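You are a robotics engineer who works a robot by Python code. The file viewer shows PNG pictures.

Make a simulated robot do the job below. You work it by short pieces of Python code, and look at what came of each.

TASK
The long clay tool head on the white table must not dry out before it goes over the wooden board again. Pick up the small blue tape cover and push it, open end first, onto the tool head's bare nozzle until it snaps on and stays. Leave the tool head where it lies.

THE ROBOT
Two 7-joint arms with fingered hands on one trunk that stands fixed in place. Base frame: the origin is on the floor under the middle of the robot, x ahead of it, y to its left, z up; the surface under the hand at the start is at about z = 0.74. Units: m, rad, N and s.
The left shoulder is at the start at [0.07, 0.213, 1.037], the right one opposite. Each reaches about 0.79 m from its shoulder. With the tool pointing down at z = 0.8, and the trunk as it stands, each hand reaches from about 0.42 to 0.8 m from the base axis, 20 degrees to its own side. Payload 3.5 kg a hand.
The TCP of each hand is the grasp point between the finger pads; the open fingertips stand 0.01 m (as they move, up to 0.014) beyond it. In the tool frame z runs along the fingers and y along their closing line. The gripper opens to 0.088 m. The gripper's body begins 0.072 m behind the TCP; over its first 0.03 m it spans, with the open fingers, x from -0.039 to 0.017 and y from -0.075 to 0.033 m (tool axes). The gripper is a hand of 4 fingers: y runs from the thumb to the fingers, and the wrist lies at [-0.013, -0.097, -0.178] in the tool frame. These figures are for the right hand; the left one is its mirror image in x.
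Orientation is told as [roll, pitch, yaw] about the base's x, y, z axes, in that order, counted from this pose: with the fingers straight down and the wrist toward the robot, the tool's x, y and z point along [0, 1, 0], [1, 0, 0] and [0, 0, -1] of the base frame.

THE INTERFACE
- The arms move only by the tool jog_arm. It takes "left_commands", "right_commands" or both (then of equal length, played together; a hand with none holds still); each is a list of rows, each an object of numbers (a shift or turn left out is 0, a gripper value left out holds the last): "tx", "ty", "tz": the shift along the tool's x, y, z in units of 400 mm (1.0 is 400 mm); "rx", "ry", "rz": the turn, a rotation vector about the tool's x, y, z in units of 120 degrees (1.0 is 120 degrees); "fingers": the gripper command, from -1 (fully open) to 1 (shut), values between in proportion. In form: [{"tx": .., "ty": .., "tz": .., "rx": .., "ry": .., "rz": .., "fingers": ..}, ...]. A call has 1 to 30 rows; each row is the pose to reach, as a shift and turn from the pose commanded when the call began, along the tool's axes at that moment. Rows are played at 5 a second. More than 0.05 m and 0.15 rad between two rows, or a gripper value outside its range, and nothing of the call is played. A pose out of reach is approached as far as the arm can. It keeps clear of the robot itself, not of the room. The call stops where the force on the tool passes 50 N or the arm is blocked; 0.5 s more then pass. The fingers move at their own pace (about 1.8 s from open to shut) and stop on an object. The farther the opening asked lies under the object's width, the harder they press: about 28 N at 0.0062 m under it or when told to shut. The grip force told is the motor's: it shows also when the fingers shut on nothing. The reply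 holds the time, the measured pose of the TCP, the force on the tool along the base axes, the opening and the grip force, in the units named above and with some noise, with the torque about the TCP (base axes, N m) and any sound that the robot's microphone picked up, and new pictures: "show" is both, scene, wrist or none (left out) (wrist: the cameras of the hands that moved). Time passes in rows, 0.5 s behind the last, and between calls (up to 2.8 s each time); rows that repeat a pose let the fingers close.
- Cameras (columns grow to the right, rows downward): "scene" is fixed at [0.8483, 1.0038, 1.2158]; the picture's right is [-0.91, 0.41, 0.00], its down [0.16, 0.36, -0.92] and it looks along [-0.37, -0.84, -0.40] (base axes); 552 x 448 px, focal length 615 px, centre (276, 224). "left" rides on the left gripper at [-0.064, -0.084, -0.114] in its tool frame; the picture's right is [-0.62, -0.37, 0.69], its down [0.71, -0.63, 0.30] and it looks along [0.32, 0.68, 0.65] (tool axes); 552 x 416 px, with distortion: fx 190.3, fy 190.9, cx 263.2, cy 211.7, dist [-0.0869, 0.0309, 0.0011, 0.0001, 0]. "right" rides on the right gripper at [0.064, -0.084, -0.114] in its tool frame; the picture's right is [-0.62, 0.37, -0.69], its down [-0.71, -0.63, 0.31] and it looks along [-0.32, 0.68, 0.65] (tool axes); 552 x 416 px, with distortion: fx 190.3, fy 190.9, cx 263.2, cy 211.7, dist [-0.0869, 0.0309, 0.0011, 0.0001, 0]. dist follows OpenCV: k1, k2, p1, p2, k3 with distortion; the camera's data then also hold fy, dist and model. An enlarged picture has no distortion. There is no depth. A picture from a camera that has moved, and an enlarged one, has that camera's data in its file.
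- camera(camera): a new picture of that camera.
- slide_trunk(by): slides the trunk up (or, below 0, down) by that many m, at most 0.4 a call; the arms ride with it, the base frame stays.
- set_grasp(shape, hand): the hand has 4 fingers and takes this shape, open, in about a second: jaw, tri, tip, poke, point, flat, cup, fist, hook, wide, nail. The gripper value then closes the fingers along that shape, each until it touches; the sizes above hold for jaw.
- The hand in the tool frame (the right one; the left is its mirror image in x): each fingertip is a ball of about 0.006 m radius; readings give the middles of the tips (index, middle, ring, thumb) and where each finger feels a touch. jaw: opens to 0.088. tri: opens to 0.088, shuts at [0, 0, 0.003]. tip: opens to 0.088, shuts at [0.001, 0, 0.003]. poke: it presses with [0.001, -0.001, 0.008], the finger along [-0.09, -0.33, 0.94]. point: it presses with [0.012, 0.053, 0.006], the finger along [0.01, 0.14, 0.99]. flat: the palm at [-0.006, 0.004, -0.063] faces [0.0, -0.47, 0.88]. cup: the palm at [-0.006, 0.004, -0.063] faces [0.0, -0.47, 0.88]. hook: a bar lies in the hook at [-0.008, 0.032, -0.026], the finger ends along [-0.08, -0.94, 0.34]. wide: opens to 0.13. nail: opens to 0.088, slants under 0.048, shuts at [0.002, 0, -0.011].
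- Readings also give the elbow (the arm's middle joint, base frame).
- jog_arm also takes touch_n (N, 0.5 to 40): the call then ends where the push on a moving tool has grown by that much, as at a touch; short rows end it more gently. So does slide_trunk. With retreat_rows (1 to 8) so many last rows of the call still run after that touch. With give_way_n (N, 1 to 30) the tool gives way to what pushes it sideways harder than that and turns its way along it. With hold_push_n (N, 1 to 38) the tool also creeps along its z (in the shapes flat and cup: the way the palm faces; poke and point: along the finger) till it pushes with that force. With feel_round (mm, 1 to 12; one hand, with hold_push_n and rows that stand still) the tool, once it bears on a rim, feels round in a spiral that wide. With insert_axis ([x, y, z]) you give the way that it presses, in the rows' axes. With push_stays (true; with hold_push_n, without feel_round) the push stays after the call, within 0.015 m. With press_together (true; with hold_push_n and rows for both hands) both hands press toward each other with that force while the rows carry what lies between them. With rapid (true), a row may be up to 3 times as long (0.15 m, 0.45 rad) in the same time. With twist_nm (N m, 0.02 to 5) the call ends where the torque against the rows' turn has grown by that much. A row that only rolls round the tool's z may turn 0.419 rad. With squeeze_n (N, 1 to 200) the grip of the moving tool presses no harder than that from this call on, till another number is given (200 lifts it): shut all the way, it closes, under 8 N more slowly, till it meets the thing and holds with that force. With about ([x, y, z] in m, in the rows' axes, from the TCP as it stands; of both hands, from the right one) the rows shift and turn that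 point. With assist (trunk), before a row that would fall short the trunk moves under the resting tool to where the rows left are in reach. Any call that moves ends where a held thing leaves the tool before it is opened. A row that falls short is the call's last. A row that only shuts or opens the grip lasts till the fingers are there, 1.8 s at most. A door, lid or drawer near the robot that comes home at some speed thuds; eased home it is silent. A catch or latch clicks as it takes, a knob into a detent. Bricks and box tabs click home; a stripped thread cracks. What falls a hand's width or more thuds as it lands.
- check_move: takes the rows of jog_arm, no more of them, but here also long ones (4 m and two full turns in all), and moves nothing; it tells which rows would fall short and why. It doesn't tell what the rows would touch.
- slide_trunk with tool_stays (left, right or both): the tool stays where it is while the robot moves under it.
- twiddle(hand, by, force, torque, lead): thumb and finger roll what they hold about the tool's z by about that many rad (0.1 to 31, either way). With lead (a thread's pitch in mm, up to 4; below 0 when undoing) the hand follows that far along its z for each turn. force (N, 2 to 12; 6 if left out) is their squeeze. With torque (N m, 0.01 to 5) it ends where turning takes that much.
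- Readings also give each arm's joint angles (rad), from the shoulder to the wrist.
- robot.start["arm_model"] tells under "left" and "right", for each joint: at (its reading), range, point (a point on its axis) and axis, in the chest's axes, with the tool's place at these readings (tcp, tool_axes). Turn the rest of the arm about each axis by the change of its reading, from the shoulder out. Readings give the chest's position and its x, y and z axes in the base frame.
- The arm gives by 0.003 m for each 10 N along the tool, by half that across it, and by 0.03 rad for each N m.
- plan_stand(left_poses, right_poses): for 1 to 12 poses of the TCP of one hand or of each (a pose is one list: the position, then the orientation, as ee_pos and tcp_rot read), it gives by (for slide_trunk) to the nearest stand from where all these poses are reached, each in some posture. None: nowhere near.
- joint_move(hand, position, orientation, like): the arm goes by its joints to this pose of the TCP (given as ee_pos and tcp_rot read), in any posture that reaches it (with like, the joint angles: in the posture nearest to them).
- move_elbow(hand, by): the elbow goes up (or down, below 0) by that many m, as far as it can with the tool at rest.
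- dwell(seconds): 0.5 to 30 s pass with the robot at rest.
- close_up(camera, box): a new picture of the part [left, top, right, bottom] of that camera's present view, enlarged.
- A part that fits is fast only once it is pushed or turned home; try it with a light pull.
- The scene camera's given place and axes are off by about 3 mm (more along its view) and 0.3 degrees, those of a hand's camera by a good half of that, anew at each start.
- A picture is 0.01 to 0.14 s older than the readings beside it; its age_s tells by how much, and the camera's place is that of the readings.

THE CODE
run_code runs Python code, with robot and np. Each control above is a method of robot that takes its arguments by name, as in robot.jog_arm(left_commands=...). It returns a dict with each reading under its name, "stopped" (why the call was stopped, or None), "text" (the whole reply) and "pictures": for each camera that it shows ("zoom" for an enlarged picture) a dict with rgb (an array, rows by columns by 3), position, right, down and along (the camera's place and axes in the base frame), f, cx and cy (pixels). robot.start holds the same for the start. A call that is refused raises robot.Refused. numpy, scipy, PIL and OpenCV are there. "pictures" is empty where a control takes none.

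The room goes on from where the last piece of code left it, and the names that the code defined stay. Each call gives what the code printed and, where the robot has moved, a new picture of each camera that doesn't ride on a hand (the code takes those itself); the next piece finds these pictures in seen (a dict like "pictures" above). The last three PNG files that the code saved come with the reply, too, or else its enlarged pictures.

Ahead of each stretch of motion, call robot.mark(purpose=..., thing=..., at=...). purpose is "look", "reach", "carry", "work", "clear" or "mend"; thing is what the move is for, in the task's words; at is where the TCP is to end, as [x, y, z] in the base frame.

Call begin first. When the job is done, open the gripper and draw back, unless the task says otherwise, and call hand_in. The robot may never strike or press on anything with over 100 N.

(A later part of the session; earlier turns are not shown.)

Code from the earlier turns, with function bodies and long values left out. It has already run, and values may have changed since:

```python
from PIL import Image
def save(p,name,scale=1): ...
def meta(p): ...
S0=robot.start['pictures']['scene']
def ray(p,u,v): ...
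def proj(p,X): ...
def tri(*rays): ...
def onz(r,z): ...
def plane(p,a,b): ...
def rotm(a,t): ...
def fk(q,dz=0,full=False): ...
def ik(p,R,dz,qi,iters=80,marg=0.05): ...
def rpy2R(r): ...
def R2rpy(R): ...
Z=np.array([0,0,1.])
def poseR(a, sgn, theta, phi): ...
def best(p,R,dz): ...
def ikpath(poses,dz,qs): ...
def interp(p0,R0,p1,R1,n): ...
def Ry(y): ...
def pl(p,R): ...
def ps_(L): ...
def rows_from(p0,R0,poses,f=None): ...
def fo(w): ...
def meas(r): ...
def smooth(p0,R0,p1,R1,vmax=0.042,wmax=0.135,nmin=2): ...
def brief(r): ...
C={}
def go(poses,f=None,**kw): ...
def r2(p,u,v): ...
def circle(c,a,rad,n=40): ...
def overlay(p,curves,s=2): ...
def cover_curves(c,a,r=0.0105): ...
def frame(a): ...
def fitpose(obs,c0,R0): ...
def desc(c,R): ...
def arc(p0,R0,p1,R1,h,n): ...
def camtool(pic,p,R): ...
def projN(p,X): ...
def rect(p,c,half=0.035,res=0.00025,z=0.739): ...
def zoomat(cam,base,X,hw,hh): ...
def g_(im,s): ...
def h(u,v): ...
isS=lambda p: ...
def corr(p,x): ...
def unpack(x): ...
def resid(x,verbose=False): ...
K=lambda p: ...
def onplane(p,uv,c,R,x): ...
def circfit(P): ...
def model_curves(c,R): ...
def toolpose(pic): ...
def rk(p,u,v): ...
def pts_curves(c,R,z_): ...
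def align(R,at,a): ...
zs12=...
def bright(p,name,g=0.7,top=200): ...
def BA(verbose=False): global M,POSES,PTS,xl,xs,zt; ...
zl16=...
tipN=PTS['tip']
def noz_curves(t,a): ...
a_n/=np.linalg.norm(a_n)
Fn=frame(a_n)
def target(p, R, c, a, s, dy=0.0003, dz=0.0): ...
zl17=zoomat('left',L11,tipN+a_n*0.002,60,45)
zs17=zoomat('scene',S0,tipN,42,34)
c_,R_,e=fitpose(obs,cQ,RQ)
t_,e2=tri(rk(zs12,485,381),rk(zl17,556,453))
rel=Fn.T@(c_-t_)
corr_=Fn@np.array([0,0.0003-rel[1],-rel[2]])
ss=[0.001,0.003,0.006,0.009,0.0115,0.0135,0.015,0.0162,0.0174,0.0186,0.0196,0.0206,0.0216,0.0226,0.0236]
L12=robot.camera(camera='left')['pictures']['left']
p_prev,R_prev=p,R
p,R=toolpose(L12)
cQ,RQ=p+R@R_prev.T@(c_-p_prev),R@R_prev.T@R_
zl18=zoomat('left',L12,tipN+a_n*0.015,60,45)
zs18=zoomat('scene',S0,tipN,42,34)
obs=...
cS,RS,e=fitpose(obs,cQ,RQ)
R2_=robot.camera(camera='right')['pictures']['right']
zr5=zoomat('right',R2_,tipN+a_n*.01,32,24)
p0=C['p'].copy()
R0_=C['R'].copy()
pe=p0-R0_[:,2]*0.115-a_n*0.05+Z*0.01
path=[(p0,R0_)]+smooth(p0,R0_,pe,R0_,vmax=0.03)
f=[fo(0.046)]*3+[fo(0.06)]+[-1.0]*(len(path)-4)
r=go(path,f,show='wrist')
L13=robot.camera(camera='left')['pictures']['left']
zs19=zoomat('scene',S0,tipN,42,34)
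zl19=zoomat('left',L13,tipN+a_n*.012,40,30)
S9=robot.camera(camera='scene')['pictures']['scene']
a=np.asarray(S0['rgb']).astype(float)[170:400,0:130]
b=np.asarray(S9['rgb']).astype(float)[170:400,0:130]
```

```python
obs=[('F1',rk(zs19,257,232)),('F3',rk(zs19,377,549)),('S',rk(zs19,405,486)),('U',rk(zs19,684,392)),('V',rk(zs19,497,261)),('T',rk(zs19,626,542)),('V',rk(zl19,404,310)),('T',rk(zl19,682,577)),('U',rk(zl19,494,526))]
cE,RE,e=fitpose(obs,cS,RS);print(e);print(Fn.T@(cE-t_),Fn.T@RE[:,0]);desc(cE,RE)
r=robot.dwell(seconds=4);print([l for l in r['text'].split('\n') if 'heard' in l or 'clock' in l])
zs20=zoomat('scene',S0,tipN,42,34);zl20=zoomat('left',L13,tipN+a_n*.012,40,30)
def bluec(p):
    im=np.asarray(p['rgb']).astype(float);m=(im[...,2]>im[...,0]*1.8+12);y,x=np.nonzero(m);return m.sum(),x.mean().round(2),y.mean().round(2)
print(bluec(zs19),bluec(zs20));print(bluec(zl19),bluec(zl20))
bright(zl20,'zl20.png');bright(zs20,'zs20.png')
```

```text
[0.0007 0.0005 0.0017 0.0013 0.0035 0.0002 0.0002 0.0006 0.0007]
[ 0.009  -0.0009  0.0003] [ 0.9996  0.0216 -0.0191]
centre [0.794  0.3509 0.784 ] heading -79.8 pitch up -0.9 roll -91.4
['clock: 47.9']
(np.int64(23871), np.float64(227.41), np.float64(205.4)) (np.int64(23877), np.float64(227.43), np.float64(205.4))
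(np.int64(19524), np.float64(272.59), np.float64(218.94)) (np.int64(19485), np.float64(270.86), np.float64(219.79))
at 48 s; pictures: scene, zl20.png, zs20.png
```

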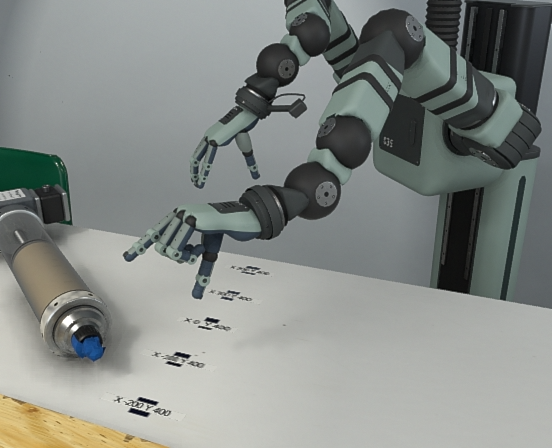

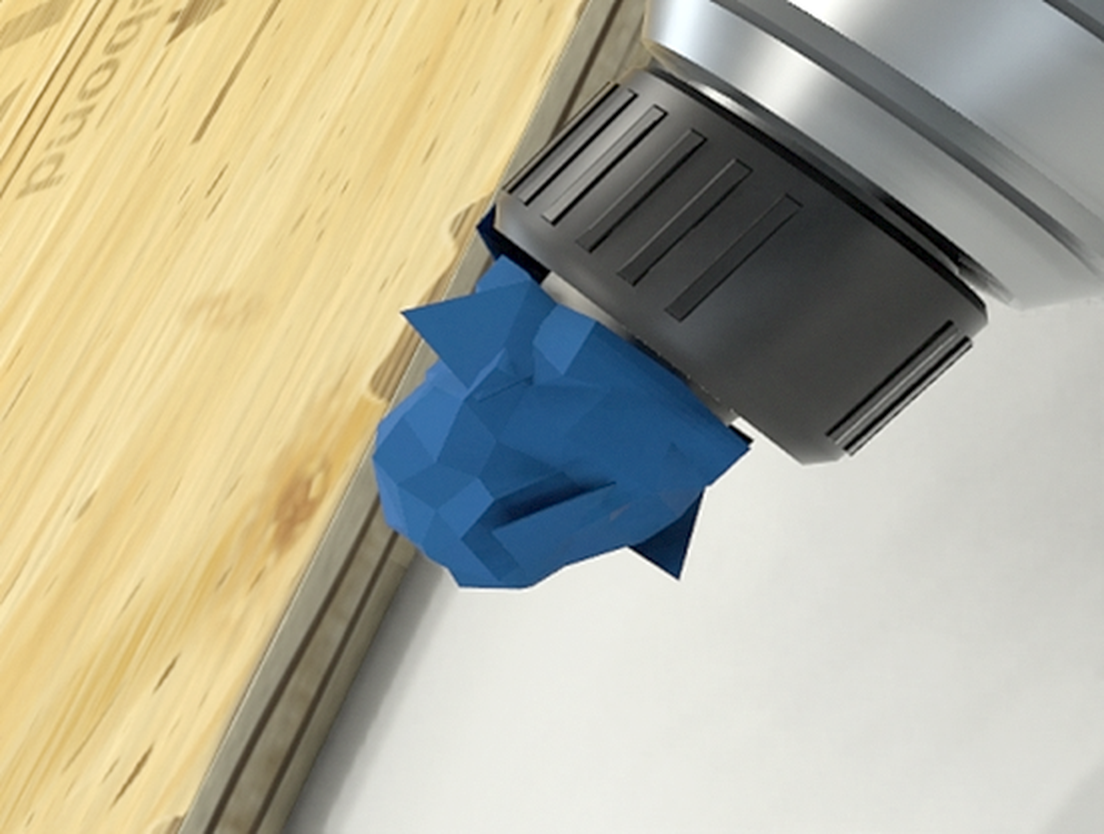

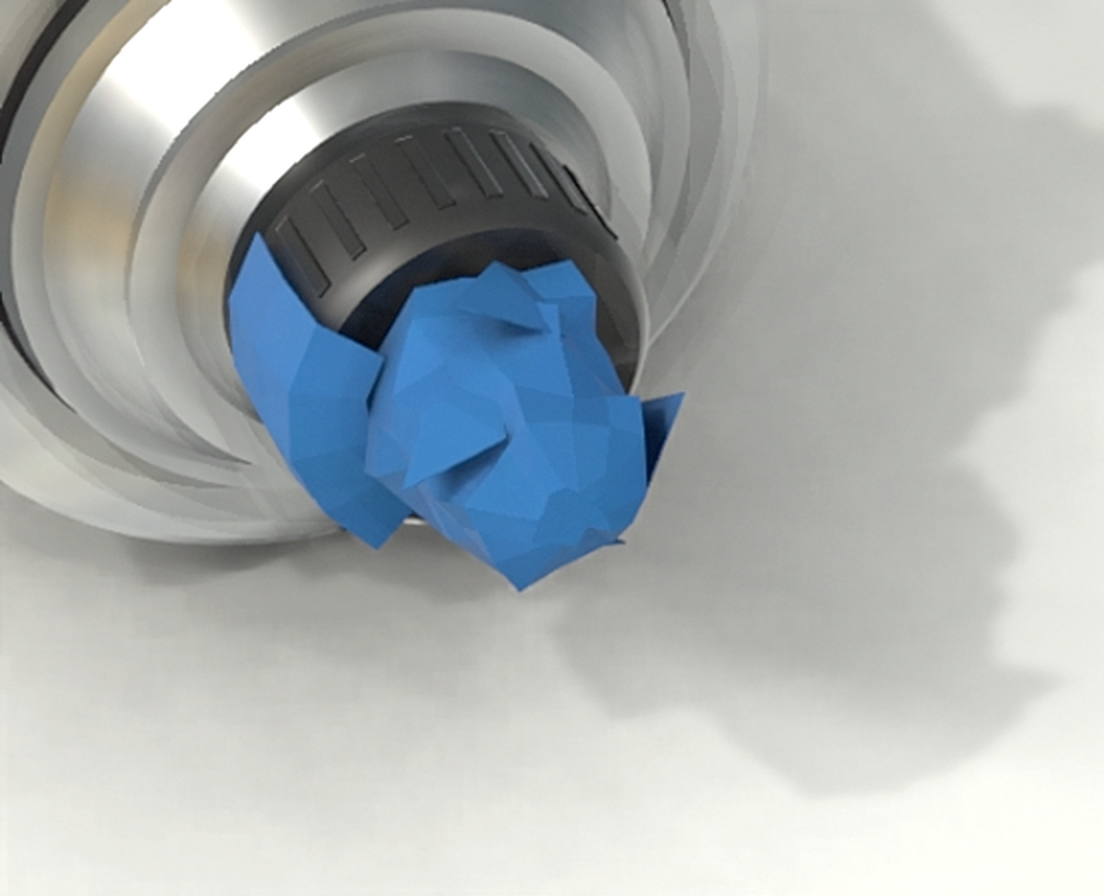

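Request:
hand_in()

```text
Handed in.
```

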